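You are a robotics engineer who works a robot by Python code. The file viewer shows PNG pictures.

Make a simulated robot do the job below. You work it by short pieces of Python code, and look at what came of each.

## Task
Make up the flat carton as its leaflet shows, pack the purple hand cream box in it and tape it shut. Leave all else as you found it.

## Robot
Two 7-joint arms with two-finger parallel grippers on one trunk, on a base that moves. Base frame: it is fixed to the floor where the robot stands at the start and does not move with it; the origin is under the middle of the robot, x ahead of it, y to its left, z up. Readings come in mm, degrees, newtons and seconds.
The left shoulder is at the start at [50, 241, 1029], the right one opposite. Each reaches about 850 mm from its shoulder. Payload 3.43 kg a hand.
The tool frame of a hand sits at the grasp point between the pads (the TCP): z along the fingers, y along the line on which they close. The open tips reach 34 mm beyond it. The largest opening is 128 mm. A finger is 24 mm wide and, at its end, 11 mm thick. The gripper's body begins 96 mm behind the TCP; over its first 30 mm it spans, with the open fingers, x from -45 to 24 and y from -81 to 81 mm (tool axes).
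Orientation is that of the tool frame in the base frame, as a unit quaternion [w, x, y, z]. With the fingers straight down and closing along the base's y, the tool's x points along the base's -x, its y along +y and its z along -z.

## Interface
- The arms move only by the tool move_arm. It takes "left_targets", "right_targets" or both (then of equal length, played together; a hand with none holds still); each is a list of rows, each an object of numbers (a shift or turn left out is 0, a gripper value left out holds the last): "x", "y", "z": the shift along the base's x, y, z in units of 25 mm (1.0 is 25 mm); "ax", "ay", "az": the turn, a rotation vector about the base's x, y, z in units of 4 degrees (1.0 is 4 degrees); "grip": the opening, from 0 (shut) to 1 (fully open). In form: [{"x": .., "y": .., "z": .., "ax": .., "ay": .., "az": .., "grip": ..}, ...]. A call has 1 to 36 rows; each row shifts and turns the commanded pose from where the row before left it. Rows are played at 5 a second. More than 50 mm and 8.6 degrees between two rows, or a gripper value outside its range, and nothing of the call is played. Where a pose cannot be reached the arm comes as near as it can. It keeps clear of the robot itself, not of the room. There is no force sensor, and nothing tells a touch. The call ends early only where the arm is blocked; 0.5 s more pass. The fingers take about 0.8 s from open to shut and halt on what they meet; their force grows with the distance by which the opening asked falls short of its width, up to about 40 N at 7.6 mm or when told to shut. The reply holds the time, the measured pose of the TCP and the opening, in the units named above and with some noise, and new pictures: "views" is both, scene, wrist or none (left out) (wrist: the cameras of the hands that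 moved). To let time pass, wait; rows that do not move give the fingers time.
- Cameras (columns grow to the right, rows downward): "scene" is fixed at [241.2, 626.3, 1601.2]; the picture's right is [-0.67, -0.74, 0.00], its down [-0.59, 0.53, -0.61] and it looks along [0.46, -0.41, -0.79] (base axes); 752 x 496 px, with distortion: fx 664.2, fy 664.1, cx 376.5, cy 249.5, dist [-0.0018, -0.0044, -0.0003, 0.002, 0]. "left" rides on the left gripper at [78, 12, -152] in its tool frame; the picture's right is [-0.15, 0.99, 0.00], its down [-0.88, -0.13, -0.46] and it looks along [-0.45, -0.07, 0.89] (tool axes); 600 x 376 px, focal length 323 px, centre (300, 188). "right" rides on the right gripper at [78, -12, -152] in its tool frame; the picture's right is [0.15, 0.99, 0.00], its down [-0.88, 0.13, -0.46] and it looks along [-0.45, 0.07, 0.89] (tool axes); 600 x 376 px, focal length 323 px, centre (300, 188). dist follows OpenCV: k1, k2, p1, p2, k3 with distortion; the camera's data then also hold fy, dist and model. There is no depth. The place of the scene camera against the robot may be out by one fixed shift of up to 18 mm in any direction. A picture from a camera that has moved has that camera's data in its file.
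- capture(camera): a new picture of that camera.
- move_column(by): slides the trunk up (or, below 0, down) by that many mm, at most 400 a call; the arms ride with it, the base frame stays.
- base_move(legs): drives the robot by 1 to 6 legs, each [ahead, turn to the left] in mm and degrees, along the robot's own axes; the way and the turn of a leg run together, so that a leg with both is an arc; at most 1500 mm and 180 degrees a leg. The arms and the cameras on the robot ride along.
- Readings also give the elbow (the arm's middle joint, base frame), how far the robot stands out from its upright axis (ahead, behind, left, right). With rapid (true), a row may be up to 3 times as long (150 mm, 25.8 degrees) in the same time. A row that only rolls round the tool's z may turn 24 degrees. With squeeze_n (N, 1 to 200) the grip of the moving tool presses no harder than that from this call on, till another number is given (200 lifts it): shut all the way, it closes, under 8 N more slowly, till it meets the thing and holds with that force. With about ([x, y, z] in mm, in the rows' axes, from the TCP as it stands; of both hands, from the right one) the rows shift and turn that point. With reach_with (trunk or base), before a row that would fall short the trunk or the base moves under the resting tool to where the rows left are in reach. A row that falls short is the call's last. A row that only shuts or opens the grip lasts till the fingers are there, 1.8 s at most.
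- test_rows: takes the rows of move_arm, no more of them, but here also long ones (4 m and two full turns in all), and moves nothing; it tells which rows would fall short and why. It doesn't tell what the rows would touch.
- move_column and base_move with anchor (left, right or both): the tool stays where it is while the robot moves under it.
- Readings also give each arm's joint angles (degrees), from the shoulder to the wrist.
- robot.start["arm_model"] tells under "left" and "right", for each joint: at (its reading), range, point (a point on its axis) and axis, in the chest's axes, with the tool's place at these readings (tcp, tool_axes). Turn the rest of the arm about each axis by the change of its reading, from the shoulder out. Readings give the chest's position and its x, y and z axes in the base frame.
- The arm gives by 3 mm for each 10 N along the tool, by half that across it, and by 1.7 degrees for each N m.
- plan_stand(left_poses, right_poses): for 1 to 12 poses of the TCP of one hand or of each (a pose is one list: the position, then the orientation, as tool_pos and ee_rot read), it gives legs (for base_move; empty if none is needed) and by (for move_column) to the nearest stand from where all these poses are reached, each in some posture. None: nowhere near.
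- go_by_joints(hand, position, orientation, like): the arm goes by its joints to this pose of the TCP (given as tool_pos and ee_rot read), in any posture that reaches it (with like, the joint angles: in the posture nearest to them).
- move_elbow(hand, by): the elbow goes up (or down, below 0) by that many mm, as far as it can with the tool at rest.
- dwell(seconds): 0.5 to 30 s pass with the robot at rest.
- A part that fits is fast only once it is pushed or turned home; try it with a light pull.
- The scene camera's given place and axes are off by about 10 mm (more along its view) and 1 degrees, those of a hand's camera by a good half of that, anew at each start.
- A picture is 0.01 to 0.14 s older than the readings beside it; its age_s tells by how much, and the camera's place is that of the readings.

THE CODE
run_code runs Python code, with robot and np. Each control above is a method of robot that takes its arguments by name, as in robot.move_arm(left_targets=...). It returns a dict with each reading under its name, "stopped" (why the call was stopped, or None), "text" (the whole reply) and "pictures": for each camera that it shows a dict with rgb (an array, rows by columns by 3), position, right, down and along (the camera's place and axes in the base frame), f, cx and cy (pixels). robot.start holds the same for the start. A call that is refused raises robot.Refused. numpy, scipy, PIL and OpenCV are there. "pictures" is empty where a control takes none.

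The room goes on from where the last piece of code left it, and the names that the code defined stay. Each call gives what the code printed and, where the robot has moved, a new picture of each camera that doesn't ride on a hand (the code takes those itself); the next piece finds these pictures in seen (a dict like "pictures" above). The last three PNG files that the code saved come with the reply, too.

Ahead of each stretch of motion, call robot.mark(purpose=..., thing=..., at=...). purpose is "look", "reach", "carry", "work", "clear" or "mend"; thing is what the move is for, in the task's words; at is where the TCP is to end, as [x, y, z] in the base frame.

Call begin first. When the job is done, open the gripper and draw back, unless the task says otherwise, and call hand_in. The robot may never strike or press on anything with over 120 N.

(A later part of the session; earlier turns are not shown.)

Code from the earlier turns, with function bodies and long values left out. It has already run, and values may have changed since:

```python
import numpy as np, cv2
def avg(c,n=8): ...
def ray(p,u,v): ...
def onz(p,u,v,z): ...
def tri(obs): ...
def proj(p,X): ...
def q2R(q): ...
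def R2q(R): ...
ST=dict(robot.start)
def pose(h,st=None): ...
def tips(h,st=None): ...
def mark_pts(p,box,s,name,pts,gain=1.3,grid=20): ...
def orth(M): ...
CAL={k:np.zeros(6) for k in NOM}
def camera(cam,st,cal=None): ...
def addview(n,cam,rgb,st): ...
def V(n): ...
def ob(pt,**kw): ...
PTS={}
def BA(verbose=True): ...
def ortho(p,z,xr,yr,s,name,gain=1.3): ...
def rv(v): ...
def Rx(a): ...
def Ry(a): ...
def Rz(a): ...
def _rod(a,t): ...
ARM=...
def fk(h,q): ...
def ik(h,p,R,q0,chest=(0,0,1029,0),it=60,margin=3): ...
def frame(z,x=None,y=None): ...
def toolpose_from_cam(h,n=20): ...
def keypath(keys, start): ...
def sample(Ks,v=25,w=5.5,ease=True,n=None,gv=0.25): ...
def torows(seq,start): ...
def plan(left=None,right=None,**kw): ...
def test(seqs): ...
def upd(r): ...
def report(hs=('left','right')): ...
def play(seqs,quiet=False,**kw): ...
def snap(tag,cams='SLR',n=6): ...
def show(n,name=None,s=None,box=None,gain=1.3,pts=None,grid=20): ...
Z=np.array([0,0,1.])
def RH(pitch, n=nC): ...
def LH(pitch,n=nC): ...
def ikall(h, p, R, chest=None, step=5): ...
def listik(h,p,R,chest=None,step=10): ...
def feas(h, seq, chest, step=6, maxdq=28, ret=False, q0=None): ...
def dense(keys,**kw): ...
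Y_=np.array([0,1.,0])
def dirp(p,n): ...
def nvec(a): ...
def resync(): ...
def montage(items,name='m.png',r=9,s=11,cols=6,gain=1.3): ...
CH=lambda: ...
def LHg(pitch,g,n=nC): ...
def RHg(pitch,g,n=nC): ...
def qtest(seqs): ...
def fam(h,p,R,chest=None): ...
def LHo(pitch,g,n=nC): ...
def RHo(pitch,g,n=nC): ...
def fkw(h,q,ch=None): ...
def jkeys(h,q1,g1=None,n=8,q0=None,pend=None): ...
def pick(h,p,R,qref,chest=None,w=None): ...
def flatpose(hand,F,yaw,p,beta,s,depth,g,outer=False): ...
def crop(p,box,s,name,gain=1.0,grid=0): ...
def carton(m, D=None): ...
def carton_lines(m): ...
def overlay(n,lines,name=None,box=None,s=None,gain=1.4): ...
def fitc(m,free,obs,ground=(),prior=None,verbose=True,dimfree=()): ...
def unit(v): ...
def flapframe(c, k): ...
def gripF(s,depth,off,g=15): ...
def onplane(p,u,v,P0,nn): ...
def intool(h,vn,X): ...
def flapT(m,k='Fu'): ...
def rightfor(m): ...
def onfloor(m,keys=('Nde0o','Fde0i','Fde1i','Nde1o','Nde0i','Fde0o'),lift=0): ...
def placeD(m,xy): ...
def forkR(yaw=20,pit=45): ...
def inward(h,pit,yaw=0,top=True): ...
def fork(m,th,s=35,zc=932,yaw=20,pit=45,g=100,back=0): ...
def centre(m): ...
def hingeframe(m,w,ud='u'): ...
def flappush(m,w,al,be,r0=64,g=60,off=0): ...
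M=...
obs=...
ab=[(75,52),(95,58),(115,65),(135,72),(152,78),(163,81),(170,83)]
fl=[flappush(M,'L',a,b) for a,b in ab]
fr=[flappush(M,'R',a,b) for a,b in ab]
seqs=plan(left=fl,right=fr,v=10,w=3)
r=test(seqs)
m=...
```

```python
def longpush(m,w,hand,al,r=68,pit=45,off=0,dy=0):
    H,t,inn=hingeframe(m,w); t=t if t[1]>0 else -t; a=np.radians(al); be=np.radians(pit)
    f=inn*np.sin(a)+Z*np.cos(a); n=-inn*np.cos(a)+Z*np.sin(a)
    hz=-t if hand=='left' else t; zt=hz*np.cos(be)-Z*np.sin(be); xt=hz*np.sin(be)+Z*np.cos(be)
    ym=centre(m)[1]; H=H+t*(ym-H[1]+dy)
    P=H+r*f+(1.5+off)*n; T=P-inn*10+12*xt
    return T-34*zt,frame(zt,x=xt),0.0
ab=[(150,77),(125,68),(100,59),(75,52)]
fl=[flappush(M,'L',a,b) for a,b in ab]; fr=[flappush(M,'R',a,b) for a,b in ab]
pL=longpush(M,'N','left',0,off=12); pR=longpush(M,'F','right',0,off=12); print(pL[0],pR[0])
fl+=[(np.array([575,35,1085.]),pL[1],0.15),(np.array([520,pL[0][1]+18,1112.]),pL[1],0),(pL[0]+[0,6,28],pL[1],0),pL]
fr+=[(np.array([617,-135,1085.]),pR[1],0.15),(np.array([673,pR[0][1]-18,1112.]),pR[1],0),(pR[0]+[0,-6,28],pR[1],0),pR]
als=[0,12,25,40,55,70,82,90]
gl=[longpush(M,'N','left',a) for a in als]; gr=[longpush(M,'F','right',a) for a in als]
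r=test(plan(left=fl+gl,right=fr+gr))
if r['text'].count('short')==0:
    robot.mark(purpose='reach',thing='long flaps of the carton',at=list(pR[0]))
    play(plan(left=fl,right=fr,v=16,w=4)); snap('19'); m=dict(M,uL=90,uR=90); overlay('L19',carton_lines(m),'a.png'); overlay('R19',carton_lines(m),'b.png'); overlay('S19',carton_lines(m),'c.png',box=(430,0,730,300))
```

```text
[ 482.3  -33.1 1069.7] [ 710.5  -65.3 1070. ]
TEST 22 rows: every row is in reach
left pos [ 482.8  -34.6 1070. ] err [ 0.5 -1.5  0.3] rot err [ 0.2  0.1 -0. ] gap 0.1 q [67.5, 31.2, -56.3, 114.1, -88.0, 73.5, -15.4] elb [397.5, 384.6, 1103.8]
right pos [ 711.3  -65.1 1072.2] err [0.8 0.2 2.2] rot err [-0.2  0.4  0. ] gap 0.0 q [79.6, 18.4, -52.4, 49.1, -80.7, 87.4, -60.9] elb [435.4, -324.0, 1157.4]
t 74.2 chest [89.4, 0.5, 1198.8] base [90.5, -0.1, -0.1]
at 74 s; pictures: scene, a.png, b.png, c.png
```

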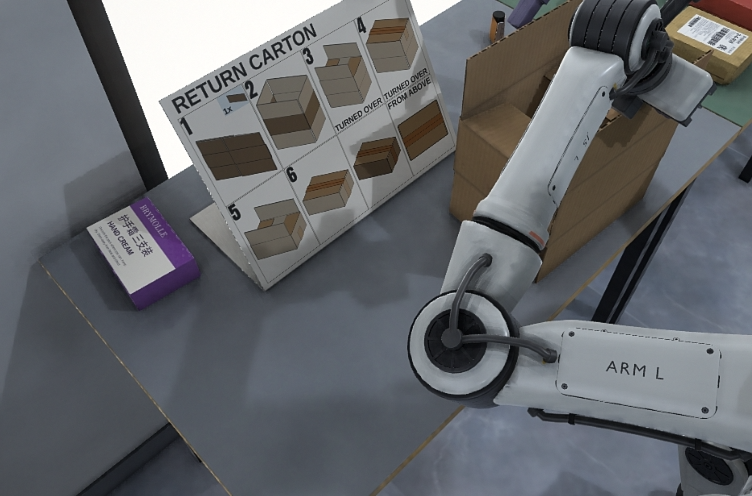

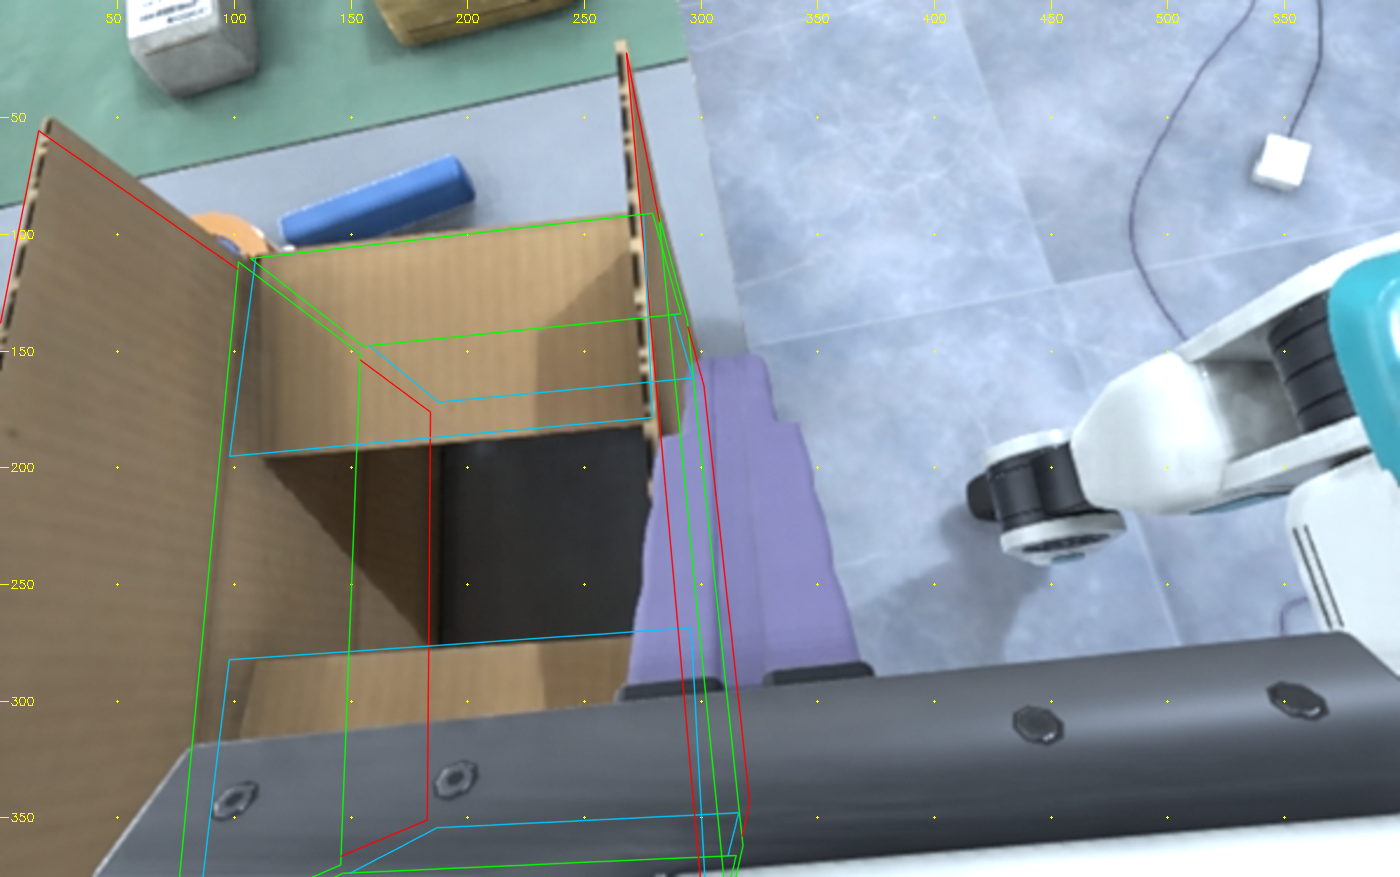

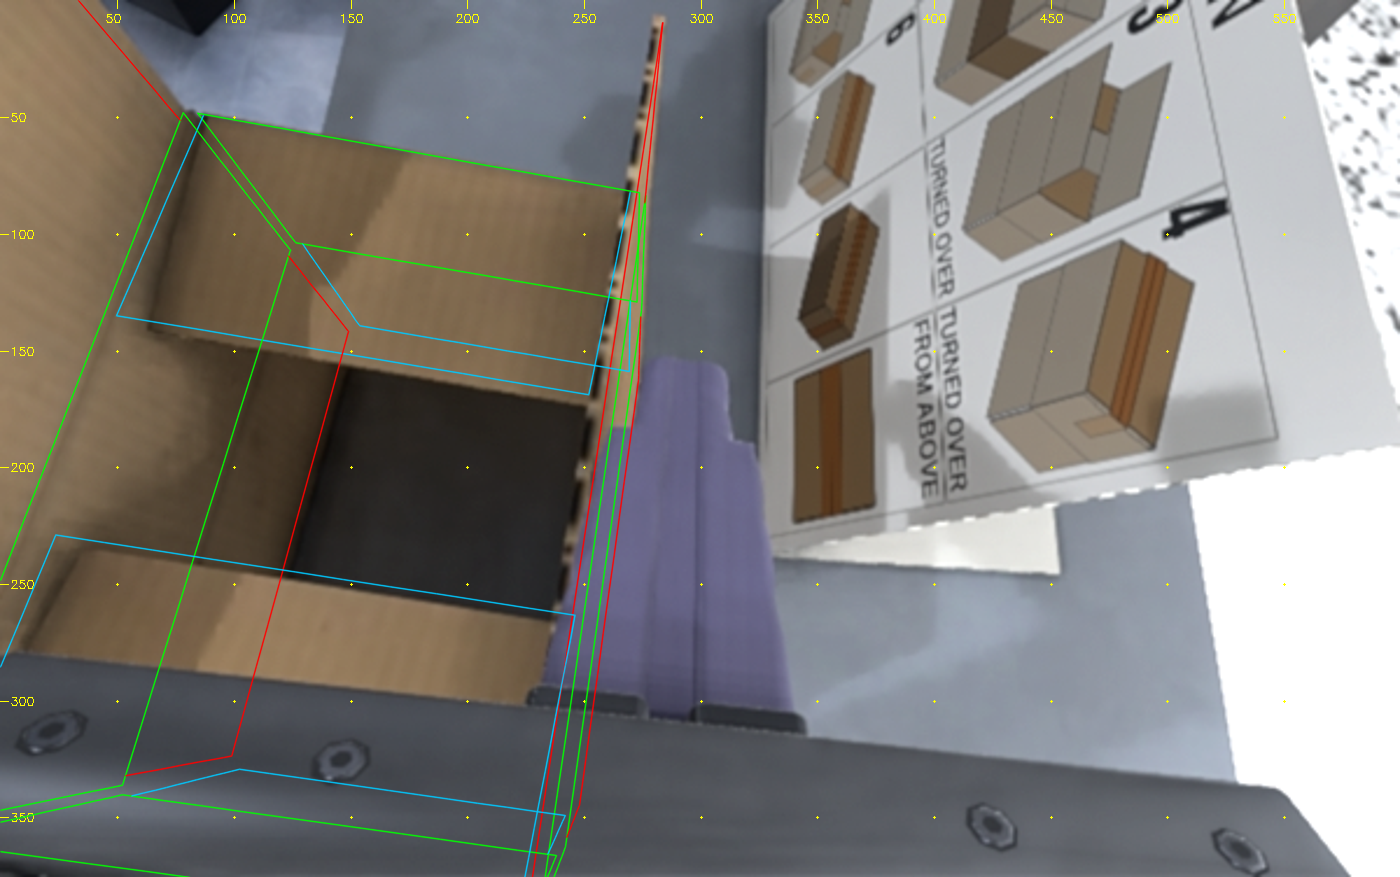

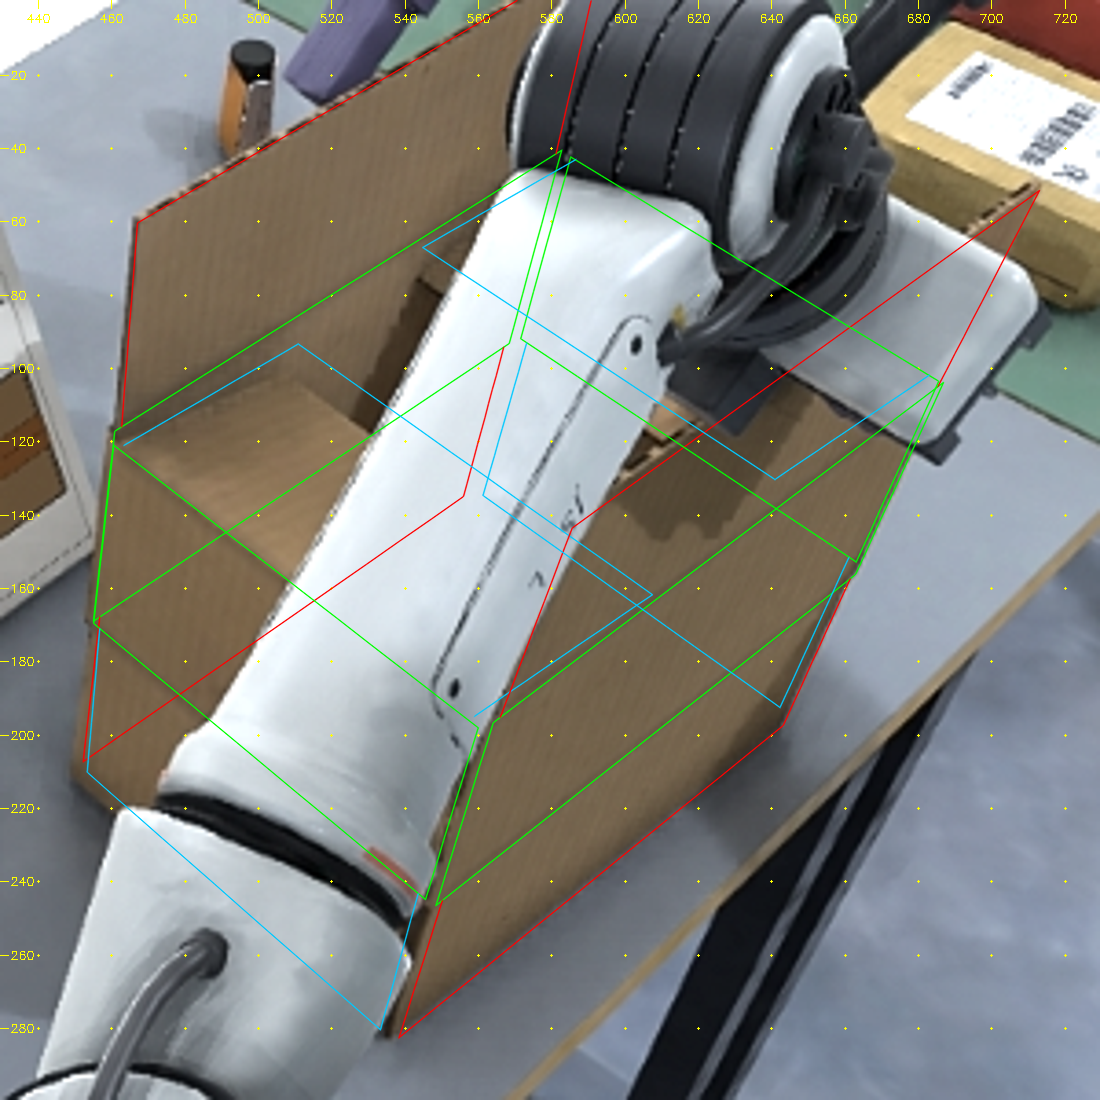

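```python
M=dict(M,z=920.5,uL=100,uR=100)
als=[0,12,25,40,55,70,82,91]
gl=[longpush(M,'N','left',a) for a in als]; gr=[longpush(M,'F','right',a) for a in als]
robot.mark(purpose='work',thing='long flaps of the carton',at=list(gr[-1][0]))
play(plan(left=gl,right=gr,v=8)); snap('20'); m=dict(M,uF=90,uN=90); overlay('L20',carton_lines(m),'a.png'); overlay('R20',carton_lines(m),'b.png'); overlay('S20',carton_lines(m),'c.png',box=(430,0,730,300))
```

```text
left pos [ 562.4  -36.2 1005.8] err [-1.3 -1.3  2.5] rot err [-0.1  0.1 -0.4] gap 0.1 q [63.8, 26.5, -58.9, 94.8, -88.5, 71.0, -33.5] elb [400.4, 364.5, 1081.7]
right pos [ 627.9  -60.9 1007.6] err [-1.1  2.6  4.2] rot err [ 0.1 -0.1 -0.2] gap 0.0 q [64.0, 32.2, -52.6, 82.0, -82.2, 77.5, -48.7] elb [386.2, -391.4, 1090.8]
t 77.9 chest [88.8, 1.1, 1199.6] base [90.5, -0.1, -0.1]
at 78 s; pictures: scene, a.png, b.png, c.png
```

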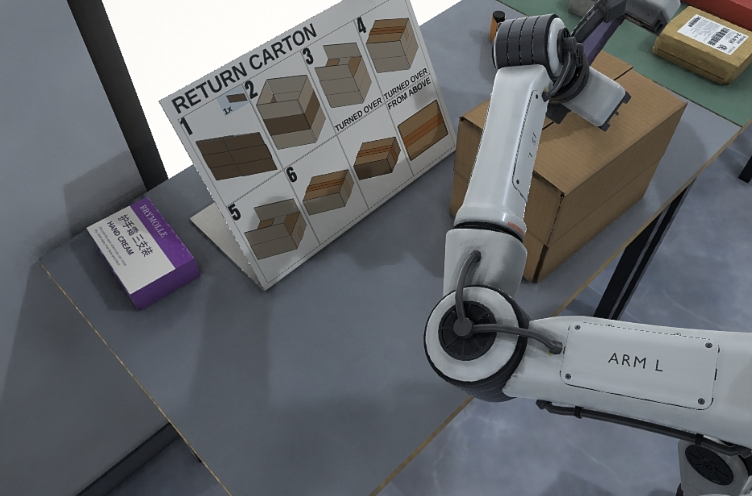

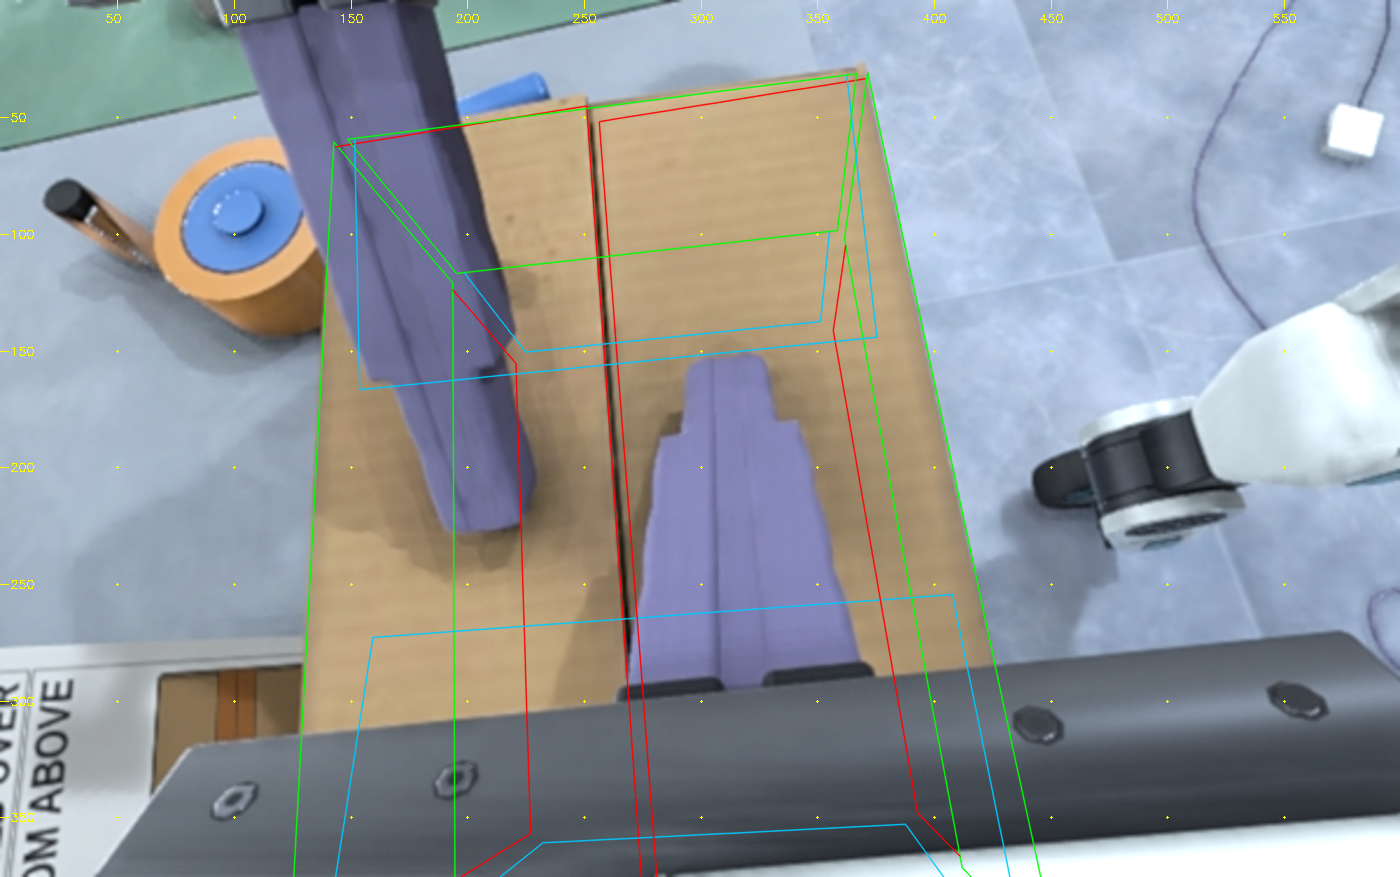

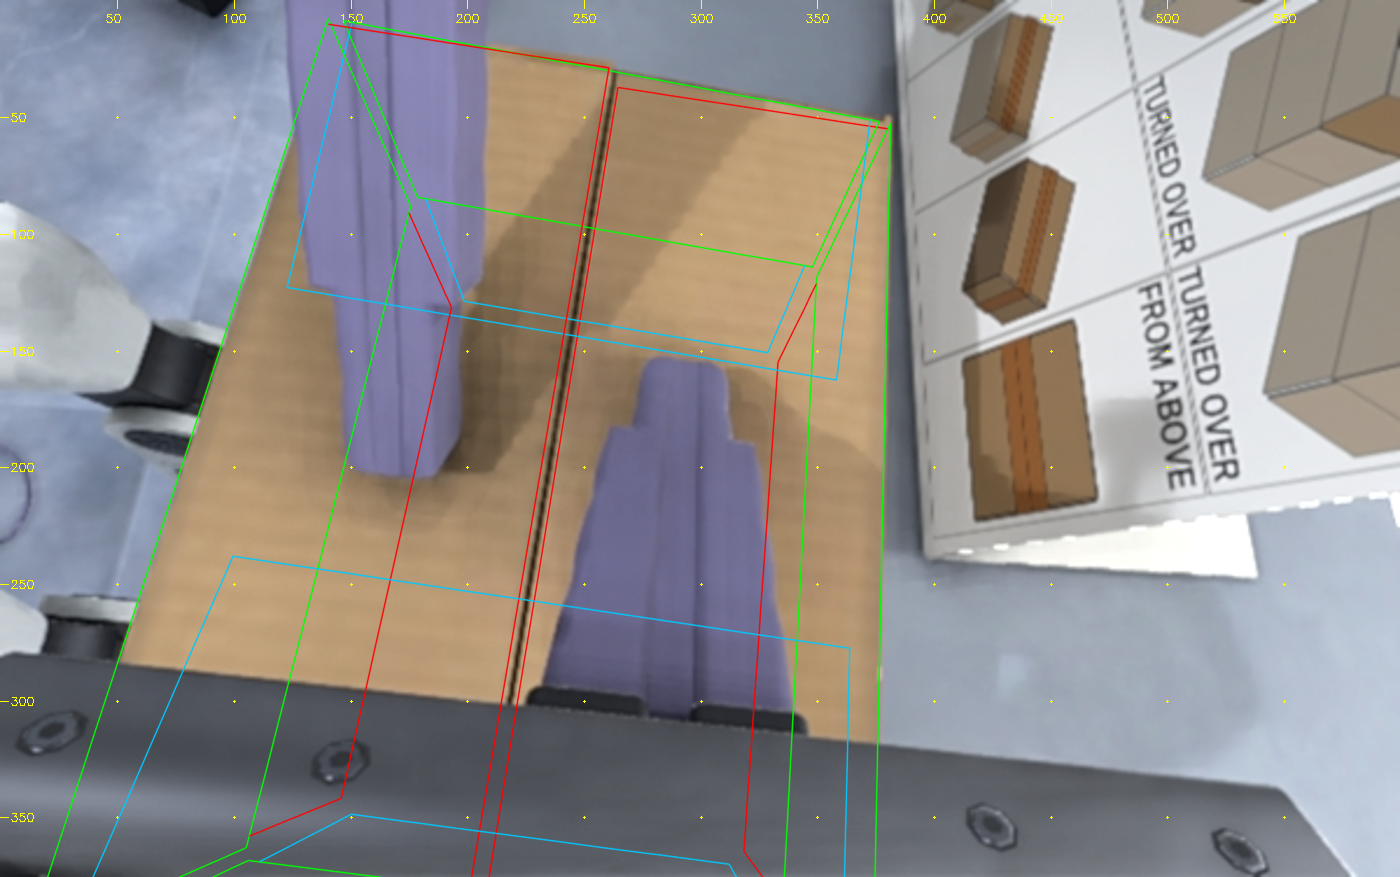

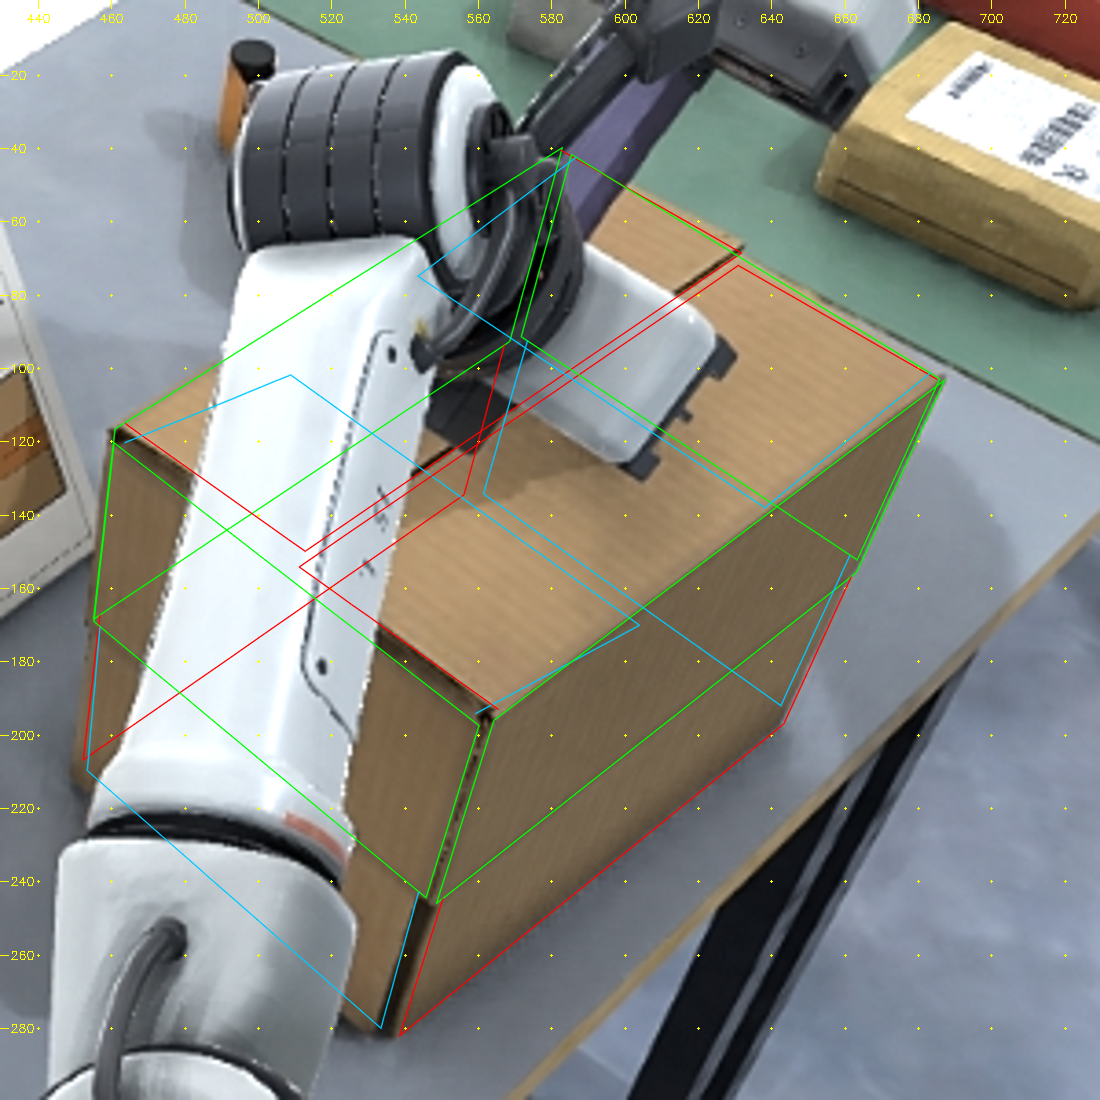

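```python
it=[('S0','roller',498.5,14),('R15','roller',566.5,342.5),('L17','roller',44.5,39.5),('L20','roller',27.5,85),('L15','roller',78,23.5),('S0','hub',533,48),
('R15','hub',471,307),('L20','hub',101.5,89.5),('L15','hub',143,25),('S0','bladeT',497,22.8),('L17','bladeT',56,49),('R15','bladeT',548.5,322),('S0','bladeB',503.5,22),('L17','bladeB',60,42.5),('R15','bladeB',546,331),('L15','bladeT',88,31)]
montage(it,r=14,s=8,gain=1.3)
show('L19','a.png',box=(70,50,220,125)); show('R18','b.png',box=(310,250,510,330))
```

```text
at 78 s; pictures: m.png, a.png, b.png
```

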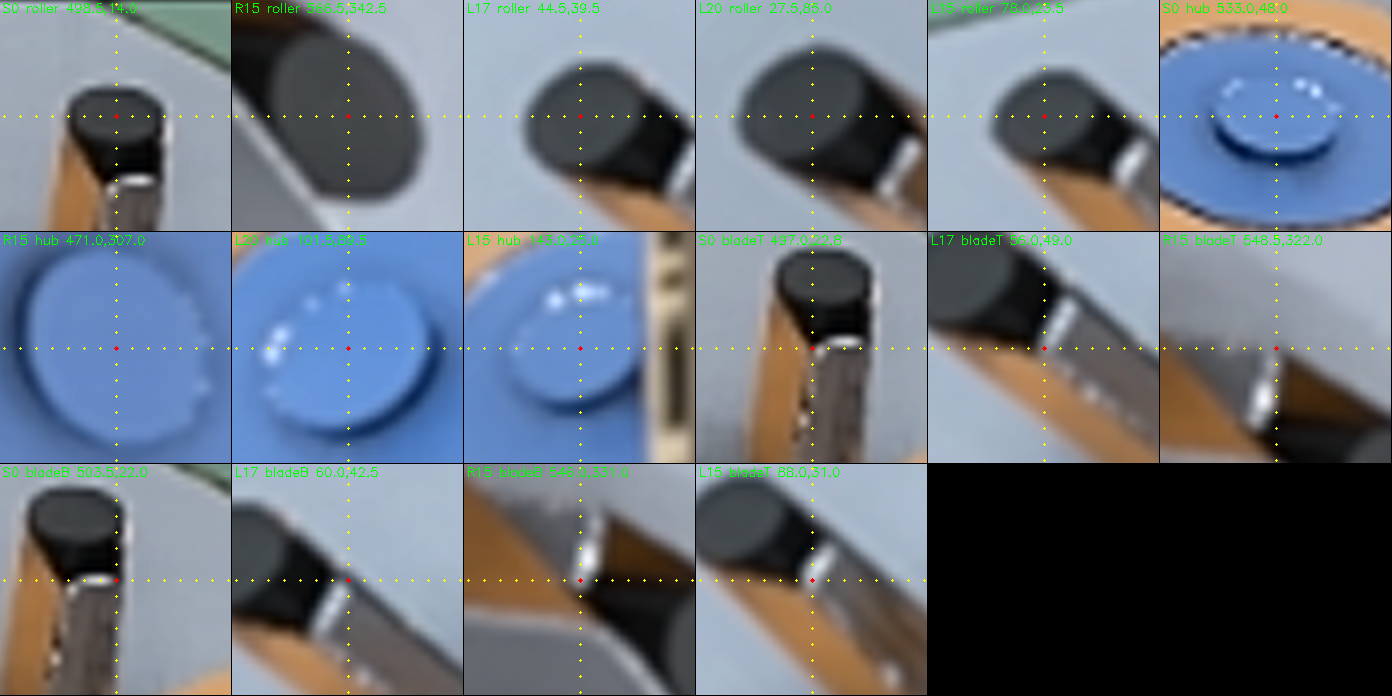

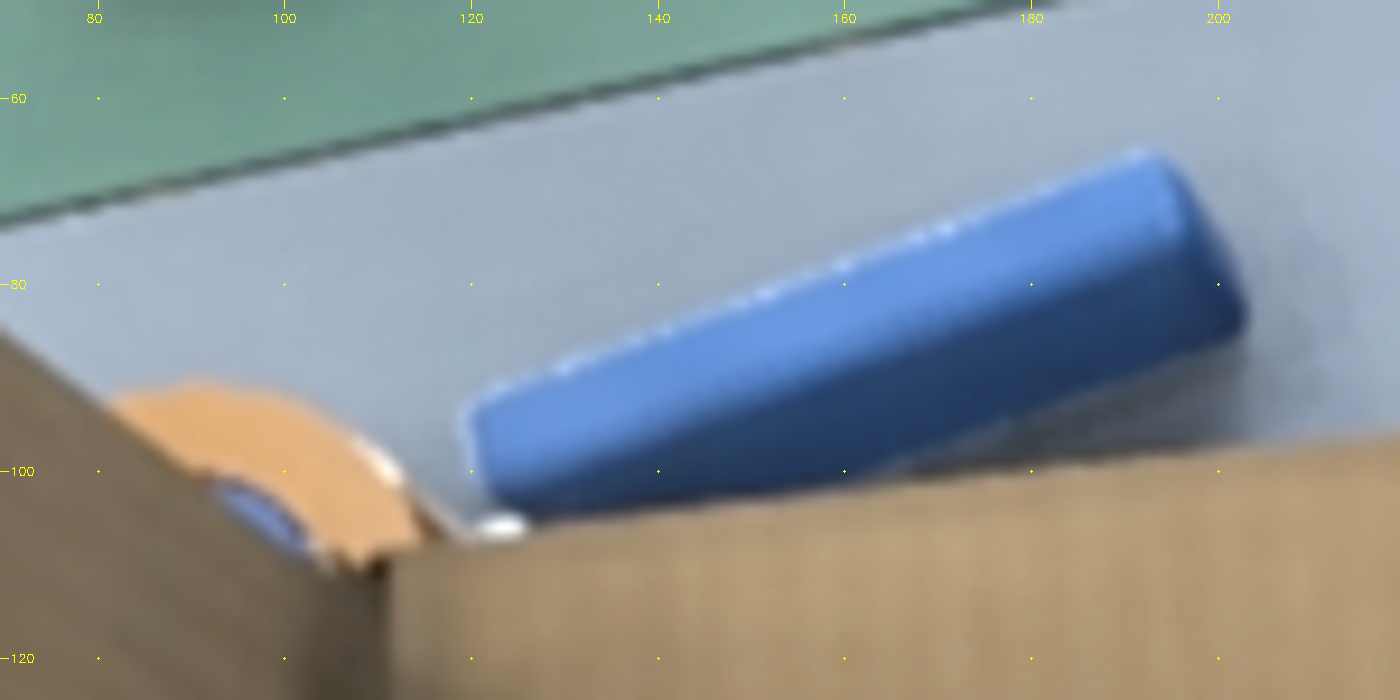

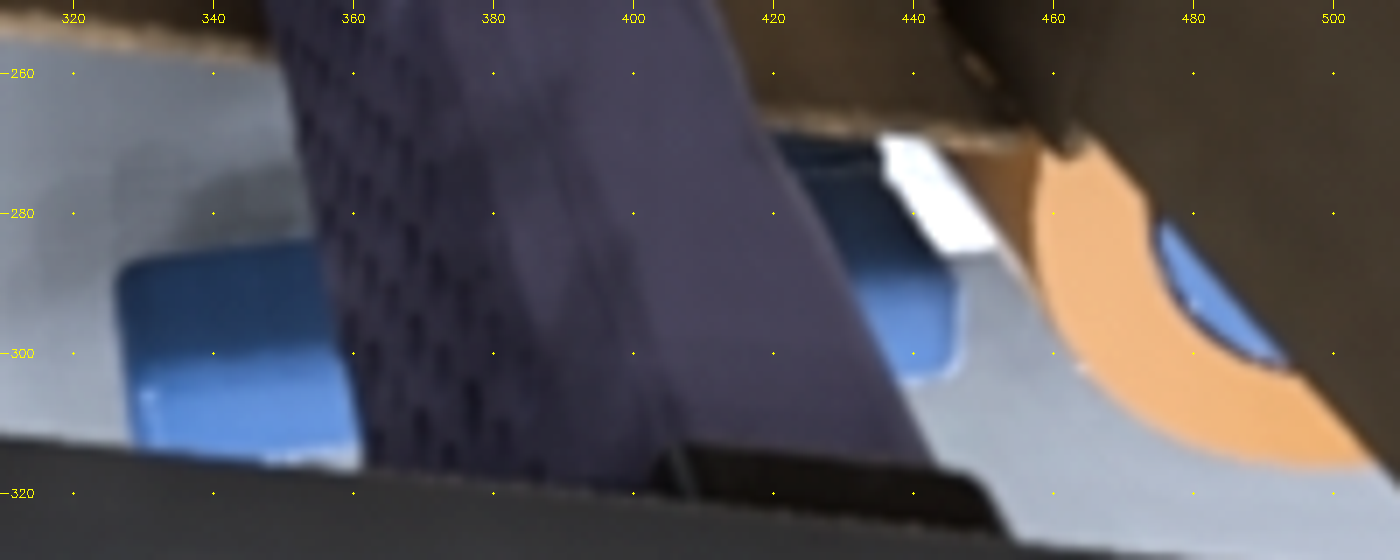

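```python
ob('g_roller',S0=(498.5,13.8),R15=(566.3,342.3),L17=(45,39.5),L20=(28,84.2),L15=(78.3,23.5))
ob('g_hub',S0=(532.8,48),R15=(471,306.6),L20=(101.5,90),L15=(143.3,24.8))
ob('g_bladeT',S0=(497.3,23.3),L17=(56,49),R15=(548.6,322),L15=(87.8,31.3)); ob('g_bladeB',S0=(503.5,22),L17=(59.3,42.8),R15=(546,331.3),L15=(90.3,26.7))
ob('g_hrear',S0=(633,85,1.5),L19=(194,70,1.2),R18=(329,308,1.5)); ob('g_hfront',S0=(568.5,60,1.5),L19=(121,96.5,1.2),R18=(445.5,296.5,1.5))
CAL0={k:v.copy() for k,v in CAL.items()}
BA()
zr=PTS['g_hub'][2]-5
print('roll rim',[np.linalg.norm((onz(V(n),u,v,zr)-PTS['g_hub'])[:2]).round(1) for n,u,v in [('R15',462,260.5),('R15',512.7,317),('L20',65.5,103),('S0',502.5,50),('S0',563,51)]])
zr=PTS['g_roller'][2]
print('roller r',[np.linalg.norm((onz(V(n),u,v,zr)-PTS['g_roller'])[:2]).round(1) for n,u,v in [('R15',576,344),('R15',557,340),('L17',37.5,41),('L17',52.5,38),('L20',18.7,86)]])
zr=PTS['g_hfront'][2]
print('handle top',[onz(V(n),u,v,zr) for n,u,v in [('L19',119.5,93),('L19',193,65.5),('L19',122.5,102),('L19',196,75),('R18',446,288),('R18',444,303),('R18',327.5,304)]])
```

```text
res S0 leg1b [-2.9  1.6]
  res S0 g_hrear [ 1.9 -0.4]
cost 36.94426986833735 [np.float64(11.335484097206052), np.float64(34.07628794654443)]
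scene [ 14.  -12.8 -25.3  -0.6  -0.3   0.3] [2.8 3.1 3.4 0.2 0.2 0.1]
left [ 6.4 -6.  -2.6 -0.3 -0.3 -0.2] [0.5 0.4 0.9 0.1 0.1 0.1]
right [ 2.5  6.3  4.2  0.4 -0.3  0.2] [0.5 0.4 0.9 0.1 0.1 0.1]
A [426.2 410.5 787.7] [0.6 0.5 0.5]
Ab [422.3 410.7 781. ] [0.6 0.5 0.5]
B [449.2 -21.  790.7] [0.6 0.6 1.1]
fbox1 [249.  705.9   0.1] [3.1 2.9 1.5]
fbox2 [248.1 706.3 130.6] [ 2.7  5.7 10.1]
fbox3 [597.9 904.2 129.7] [ 6.5 10.2 14.8]
fl1 [513.4 420.8 787.7] [1.4 0.7 2.1]
fl2 [612.7 427.  782.9] [2.  0.8 2.6]
fr1 [539.7 -20.2 789.5] [0.9 0.7 1.3]
fr2 [641.7 -14.8 790.1] [1.5 0.9 1.9]
g_bladeB [ 916.6 -296.8  834.6] [1.4 1.1 1.6]
g_bladeT [ 921.1 -286.4  835.2] [1.4 1.1 1.6]
g_hfront [ 777.4 -323.3  812. ] [6.1 7.8 9.2]
g_hrear [ 647.  -335.6  826.5] [2.7 6.9 7.7]
g_hub [ 823.8 -272.5  838.4] [1.1 0.9 1.6]
g_roller [ 938.5 -308.3  835.2] [1.5 1.1 1.6]
leg1a [ 520.3 -371.6   -0. ] [2.2 2.  1.5]
leg1b [ 550.5 -368.9    0.1] [2.5 2.4 1.5]
leg2a [ 522.2 -468.2    0. ] [2.6 2.5 1.5]
leg3a [ 752.6 -502.3    0.1] [3.1 2.9 1.5]
leg4a [485.  517.8  -0.3] [2.5 1.8 1.5]
sfi [620.5 247.8 795.3] [2.4 1.4 3.2]
snL [434.1 232.2 789.8] [0.6 0.5 1. ]
sni [524.7 239.6 789.8] [0.8 0.6 1. ]
tile1 [ 713.5 -532.3   -0.2] [3.1 2.9 1.5]
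tile2 [678.4 265.8  -0. ] [3.  2.2 1.5]
roll rim [np.float64(53.8), np.float64(54.7), np.float64(54.9), np.float64(54.7), np.float64(54.0)]
roller r [np.float64(12.6), np.float64(11.0), np.float64(12.0), np.float64(11.6), np.float64(11.9)]
handle top [array([ 780.2, -329.5,  812. ]), array([ 654.9, -358. ,  812. ]), array([ 774.1, -311.3,  812. ]), array([ 650.3, -338.4,  812. ]), array([ 775.4, -312.8,  812. ]), array([ 777.8, -333. ,  812. ]), array([ 646.3, -342.9,  812. ])]
at 78 s; pictures: none, as the robot has not moved
```

```python
gu=np.array([np.cos(np.radians(11.5)),np.sin(np.radians(11.5)),0]); G0=(np.r_[PTS['g_roller'][:2],809.],np.c_[gu,np.cross(Z,gu),Z])
def graspT(a,ug=-205,vg=27.5,wg=0,rear=True):
    a=np.radians(a); zt=np.array([np.sin(a),0,-np.cos(a)]); R=frame(zt,x=[-1,0,0] if rear else [1,0,0])
    return np.array([ug,vg,wg])-zt*14,R
def gunpose(P,phi,d=Y_):
    ph=np.radians(phi); u=-(np.cos(ph)*d+np.sin(ph)*Z); v=-np.sin(ph)*d+np.cos(ph)*Z
    return np.array(P,float),np.c_[u,v,np.cross(u,v)]
def handfor(G,T): return G[0]+G[1]@T[0],G[1]@T[1]
def stroke(C,top,d=Y_,hl=131.5,ph0=120,ph1=35,phc=80):
    C=np.array([C[0],C[1],top]); K=[]
    for s,z,ph in [(-hl-35,-50,ph0),(-hl-12,-50,ph0),(-hl-12,0,ph0),(-hl,12,ph0-15),(0,12,85),(hl-60,12,70),(hl,12,ph1+15),(hl+12,0,ph1),(hl+12,-55,ph1),(hl+28,-65,phc)]:
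        K.append(gunpose(C+d*s+Z*z,ph,d))
    return K
Cc=centre(M)
for rear in (True,False):
  for a in (10,25):
    T=graspT(a,rear=rear)
    for bx,col in [(90,170),(90,60),(90,-50),(30,60),(150,60)]:
        ch=np.array([bx,0,1029+col,0.])
        pk=[(*handfor(G0,T),0),(*handfor((G0[0]+[0,0,80],G0[1]),T),0)]
        out=[feas('right',dense(pk),ch,step=4)]
        for top in (973,884):
            sk=[(*handfor(G,T),0) for G in stroke(Cc,top)]
            out.append(feas('right',dense(sk,v=25,w=5),ch,step=4))
        print(rear,a,bx,col,out)
```

```text
True 10 90 170 [(45, None), (-1, 5), (-1, 6)]
True 10 90 60 [(37, None), (-1, 24), (-1, 5)]
True 10 90 -50 [(29, None), (-1, 24), (-1, 24)]
True 10 30 60 [(-1, 0), (-1, 24), (-1, 24)]
True 10 150 60 [(37, None), (-1, 0), (-1, 0)]
True 25 90 170 [(57, None), (-1, 23), (-1, 23)]
True 25 90 60 [(48, None), (-1, 23), (-1, 23)]
True 25 90 -50 [(41, None), (-1, 22), (-1, 23)]
True 25 30 60 [(49, None), (-1, 23), (-1, 23)]
True 25 150 60 [(47, None), (-1, 23), (-1, 1)]
False 10 90 170 [(45, None), (-1, 5), (-1, 6)]
False 10 90 60 [(37, None), (-1, 24), (-1, 5)]
False 10 90 -50 [(29, None), (-1, 24), (-1, 24)]
False 10 30 60 [(-1, 0), (-1, 24), (-1, 24)]
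False 10 150 60 [(37, None), (-1, 0), (-1, 0)]
False 25 90 170 [(57, None), (-1, 23), (-1, 23)]
False 25 90 60 [(48, None), (-1, 23), (-1, 23)]
False 25 90 -50 [(41, None), (-1, 22), (-1, 23)]
False 25 30 60 [(49, None), (-1, 23), (-1, 23)]
False 25 150 60 [(47, None), (-1, 23), (-1, 1)]
at 78 s; pictures: none, as the robot has not moved
```

```python
import itertools,time
def mingain(h,seq,ch):
    m=99
    for s in seq:
        o=ikall(h,s[0],s[1],ch,10)
        if not o: return -1
        m=min(m,max(x[3] for x in o))
    return round(m)
T=graspT(20); res=[]
pk=[handfor(G0,T)]
Lh=[(np.array([596,70,1000.]),inward('left',35)),(np.array([596,200,960.]),inward('left',30)),(np.array([596,70,910.]),inward('left',35))]
t0=time.time()
for bx,by,hd,col in itertools.product((0,45,90,135),(0,100,200),(0,10,20,30),(0,85,170)):
    ch=np.array([bx,by,1029+col,hd*1.]); o=[]
    for top in (973,884):
        sk=[handfor(G,T) for G in stroke(Cc,top)]; o.append(mingain('right',[sk[i] for i in (0,2,3,4,6,7,8)],ch))
        if o[-1]<0: break
    if min(o)>0: res.append((min(o),bx,by,hd,col,o,mingain('right',pk,ch),mingain('left',Lh,ch)))
print(time.time()-t0)
for r in sorted(res,reverse=True)[:25]: print(r)
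print()
for r in sorted(res,reverse=True):
    if r[2]==0: print(r)
```

```text
26.196099042892456
(16, 0, 200, 10, 0, [20, 16], -1, -1)
(12, 0, 200, 20, 0, [16, 12], -1, -1)
(12, 0, 200, 0, 85, [12, 12], -1, 27)
(12, 0, 200, 0, 0, [15, 12], -1, 26)
(12, 0, 100, 20, 0, [15, 12], 43, -1)
(11, 0, 200, 10, 85, [17, 11], -1, -1)
(11, 0, 200, 0, 170, [11, 14], -1, 23)
(10, 45, 200, 10, 0, [16, 10], 28, 16)
(9, 45, 200, 0, 0, [13, 9], -1, 35)
(9, 0, 200, 10, 170, [11, 9], -1, -1)
(8, 45, 200, 0, 170, [8, 8], -1, 33)
(8, 45, 200, 0, 85, [9, 8], -1, 36)
(7, 90, 200, 0, 0, [11, 7], 36, 40)
(7, 0, 200, 30, 0, [12, 7], 27, -1)
(7, 0, 100, 10, 170, [7, 7], -1, -1)
(7, 0, 100, 10, 85, [7, 7], 28, 20)
(7, 0, 100, 10, 0, [8, 7], 31, 18)
(7, 0, 0, 30, 0, [9, 7], 43, -1)
(6, 0, 100, 30, 0, [15, 6], 45, -1)
(5, 45, 200, 20, 0, [17, 5], 42, -1)
(5, 45, 100, 20, 0, [10, 5], 44, 9)
(5, 45, 100, 10, 0, [5, 5], 44, 32)
(5, 0, 100, 20, 85, [12, 5], 47, -1)
(4, 45, 100, 10, 85, [5, 4], 51, 33)
(4, 0, 200, 20, 85, [12, 4], -1, -1)

(7, 0, 0, 30, 0, [9, 7], 43, -1)
(1, 45, 0, 30, 0, [8, 1], 48, -1)
at 78 s; pictures: none, as the robot has not moved
```

```python
def ikfast(h,p,R,chest,step=6):
    # vectorised closed form; returns swivel-indexed q (normal shoulder branch, j6>0), margins, elbows
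    Rc=Rz(chest[3]); pl=Rc.T@(np.array(p,float)-chest[:3]); Rl=Rc.T@R; sg=1 if h=='left' else -1
    Sh=np.array([50,241.1*sg,0]); d=pl-236*Rl[:,2]-Sh; D=np.linalg.norm(d); a=np.hypot(310,20); b=np.hypot(300,20)
    if D>a+b-0.5 or D<100: return None
    q4=np.pi-np.arccos((a*a+b*b-D*D)/(2*a*b))+np.arctan2(20,310)+np.arctan2(20,300)
    R4=_rod(np.array([0,-1.,0]),q4); E0=np.array([20,0,-310.]); W0=E0+R4@np.array([-20,0,-300.])
    n0=unit(W0); e0=unit(E0-n0*(E0@n0)); n=d/D; r0=unit(np.array([0,0,-1.])+n*n[2]); r1=np.cross(n,r0)*sg
    sw=np.radians(np.arange(-60,180,step)); e=np.outer(np.cos(sw),r0)+np.outer(np.sin(sw),r1)
    Mx=np.stack([np.tile(n,(len(sw),1)),e,np.cross(n,e)],2)@np.c_[n0,e0,np.cross(n0,e0)].T
    j2=np.arcsin(np.clip(-Mx[:,1,2],-1,1)); j1=np.arctan2(Mx[:,0,2],Mx[:,2,2]); j3=np.arctan2(Mx[:,1,0],Mx[:,1,1])
    T=np.transpose(Mx@R4,(0,2,1))@(Rl@np.diag([-1,1,-1]))
    b1=np.arccos(np.clip(T[:,2,2],-1,1)); b0=np.arctan2(-T[:,1,2],-T[:,0,2]); b2=np.arctan2(-T[:,2,1],T[:,2,0])
    q=np.degrees(np.c_[-j1,sg*j2,sg*j3,np.full(len(sw),q4),sg*b0,b1,sg*b2]); rg=ARM[h]['rg']
    return q,np.minimum(q-rg[:,0],rg[:,1]-q),(Sh+Mx@E0)@Rc.T+chest[:3]
q,mg,E=ikfast('right',*pose('right'),CH()); i=np.abs(q-ST['right_joint angles']).max(1).argmin(); print(q[i],ST['right_joint angles'],E[i],ST['right_elbow'])
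def mingain(h,seq,ch,det=False):
    m=99
    for s in seq:
        o=ikfast(h,s[0],s[1],ch)
        if o is None:
            if det: print('out of reach')
            return -99
        g=o[1].min(1); i=g.argmax(); m=min(m,g[i])
        if det: print(np.round(s[0]),np.round(o[0][i]),round(g[i]),'j',o[1][i].argmin()+1,np.round(o[2][i]))
    return round(m)
res=[];t0=time.time()
for a in (0,20):
  T=graspT(a); pk=[handfor(G0,T)]
  SK=[handfor(G,T) for top in (973,884) for i,G in enumerate(stroke(Cc,top,ph0=112,ph1=40)) if i in (0,3,4,7,8)]
  for bx,by,hd,col in itertools.product((-50,0,50,100,150,200),(0,100,200,300,400),(-40,-25,-10,0,10,20),(-150,0,170)):
    ch=np.array([bx,by,1029+col,hd*1.]); g=mingain('right',SK,ch)
    if g>5: res.append((g,a,bx,by,hd,col,'gun',mingain('right',pk,ch),'left',mingain('left',Lh,ch)))
print(time.time()-t0)
for r in sorted(res,reverse=True)[:14]: print(r)
print()
for r in [r for r in sorted(res,reverse=True) if r[-1]>8][:14]: print(r)
print()
for r in [r for r in sorted(res,reverse=True) if r[-1]>8 and r[-3]>5][:14]: print(r)
```

```text
[ 64.4  32.7 -53.7  82.3 -81.4  76.8 -48.7] [64.0, 32.2, -52.6, 82.0, -82.2, 77.5, -48.7] [ 386.3 -394.6 1094. ] [386.2, -391.4, 1090.8]
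4.815987825393677
(28, 20, 0, 300, 0, -150, 'gun', -99, 'left', -99)
(26, 20, 50, 300, -10, -150, 'gun', -99, 'left', 25)
(24, 20, 0, 300, 0, 0, 'gun', -99, 'left', -99)
(24, 20, 0, 200, 10, -150, 'gun', -99, 'left', -99)
(24, 20, -50, 200, 10, 0, 'gun', -99, 'left', -99)
(24, 0, 0, 200, 10, -150, 'gun', -99, 'left', -99)
(24, 0, 0, 200, 0, -150, 'gun', -99, 'left', -99)
(24, 0, -50, 100, 20, -150, 'gun', -99, 'left', -99)
(23, 20, 50, 300, 0, -150, 'gun', -99, 'left', -99)
(23, 20, -50, 300, 10, 0, 'gun', -99, 'left', -99)
(23, 20, -50, 300, 0, 0, 'gun', -99, 'left', -99)
(23, 20, -50, 200, 10, -150, 'gun', -99, 'left', -99)
(23, 0, 50, 200, 0, -150, 'gun', -99, 'left', 25)
(23, 0, -50, 200, 10, -150, 'gun', -99, 'left', -99)

(26, 20, 50, 300, -10, -150, 'gun', -99, 'left', 25)
(23, 0, 50, 200, 0, -150, 'gun', -99, 'left', 25)
(22, 20, 100, 300, -10, -150, 'gun', -99, 'left', 32)
(21, 20, 50, 300, 0, 0, 'gun', -99, 'left', 17)
(21, 20, 0, 300, -10, 0, 'gun', -99, 'left', 27)
(21, 0, 100, 300, -25, -150, 'gun', -99, 'left', 41)
(21, 0, 50, 300, -10, -150, 'gun', -99, 'left', 25)
(20, 20, 200, 300, -25, -150, 'gun', -99, 'left', 22)
(20, 20, 50, 300, -10, 0, 'gun', -99, 'left', 35)
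(20, 0, 200, 300, -40, -150, 'gun', -99, 'left', 13)
(20, 0, 150, 300, -25, -150, 'gun', -99, 'left', 31)
(20, 0, 100, 200, -10, -150, 'gun', -99, 'left', 49)
(19, 0, 100, 300, -10, -150, 'gun', -99, 'left', 32)
(19, 0, 50, 200, -10, -150, 'gun', -99, 'left', 44)

(17, 20, 100, 200, 0, -150, 'gun', 21, 'left', 34)
(13, 20, 150, 200, 0, -150, 'gun', 11, 'left', 40)
(13, 20, 100, 200, 10, -150, 'gun', 13, 'left', 17)
(11, 0, 100, 100, 10, -150, 'gun', 11, 'left', 33)
(10, 20, 200, 200, -10, -150, 'gun', 11, 'left', 30)
(10, 20, 150, 200, -10, -150, 'gun', 19, 'left', 40)
(10, 20, 0, 100, 10, 0, 'gun', 29, 'left', 18)
(9, 20, 200, 300, 0, -150, 'gun', 26, 'left', 26)
(9, 20, 150, 200, 10, -150, 'gun', 7, 'left', 26)
(9, 20, 50, 200, 10, 0, 'gun', 26, 'left', 17)
(8, 20, 200, 200, 0, -150, 'gun', 6, 'left', 38)
(8, 20, 100, 200, 0, 0, 'gun', 23, 'left', 41)
(8, 0, 150, 100, 0, -150, 'gun', 7, 'left', 48)
(7, 20, 100, 100, 20, -150, 'gun', 7, 'left', 14)
at 78 s; pictures: none, as the robot has not moved
```

```python
als=[78,62,46,32,20]
gl=[longpush(M,'N','left',a) for a in als]; gr=[longpush(M,'F','right',a) for a in als]
robot.mark(purpose='clear',thing='long flaps of the carton',at=list(gr[-1][0]))
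play(plan(left=gl,right=gr,v=11)); snap('21'); m=dict(M,uF=40,uN=40); overlay('L21',carton_lines(m),'a.png'); overlay('R21',carton_lines(m),'b.png'); overlay('S21',carton_lines(m),'c.png',box=(430,0,730,300))
print('plug',onz(V('L19'),549,68,10),onz(V('L15'),553,26,10),'cable',onz(V('L19'),484,95,0),onz(V('L19'),507,143,0),onz(V('L14'),535,130,0))
```

```text
left pos [ 517.7  -33.5 1067.7] err [0.1 0.4 0.4] rot err [ 0.3  0.1 -0.2] gap 0.1 q [68.4, 29.4, -56.3, 106.3, -86.6, 74.4, -21.3] elb [401.8, 378.0, 1105.6]
right pos [ 674.6  -64.6 1068.9] err [-0.5 -0.1  1.4] rot err [-0.2  0.2  0. ] gap 0.0 q [74.8, 25.1, -52.1, 65.8, -80.1, 84.9, -52.4] elb [417.9, -357.1, 1133.7]
t 80.4 chest [89.0, 0.4, 1198.6] base [90.5, -0.1, -0.1]
plug [-524.9 -734.2   10. ] [-522.8 -731.5   10. ] cable [-246.9 -664.7    0. ] [-270.2 -440.2    0. ] [-235.9 -227.5    0. ]
at 80 s; pictures: scene, a.png, b.png, c.png
```

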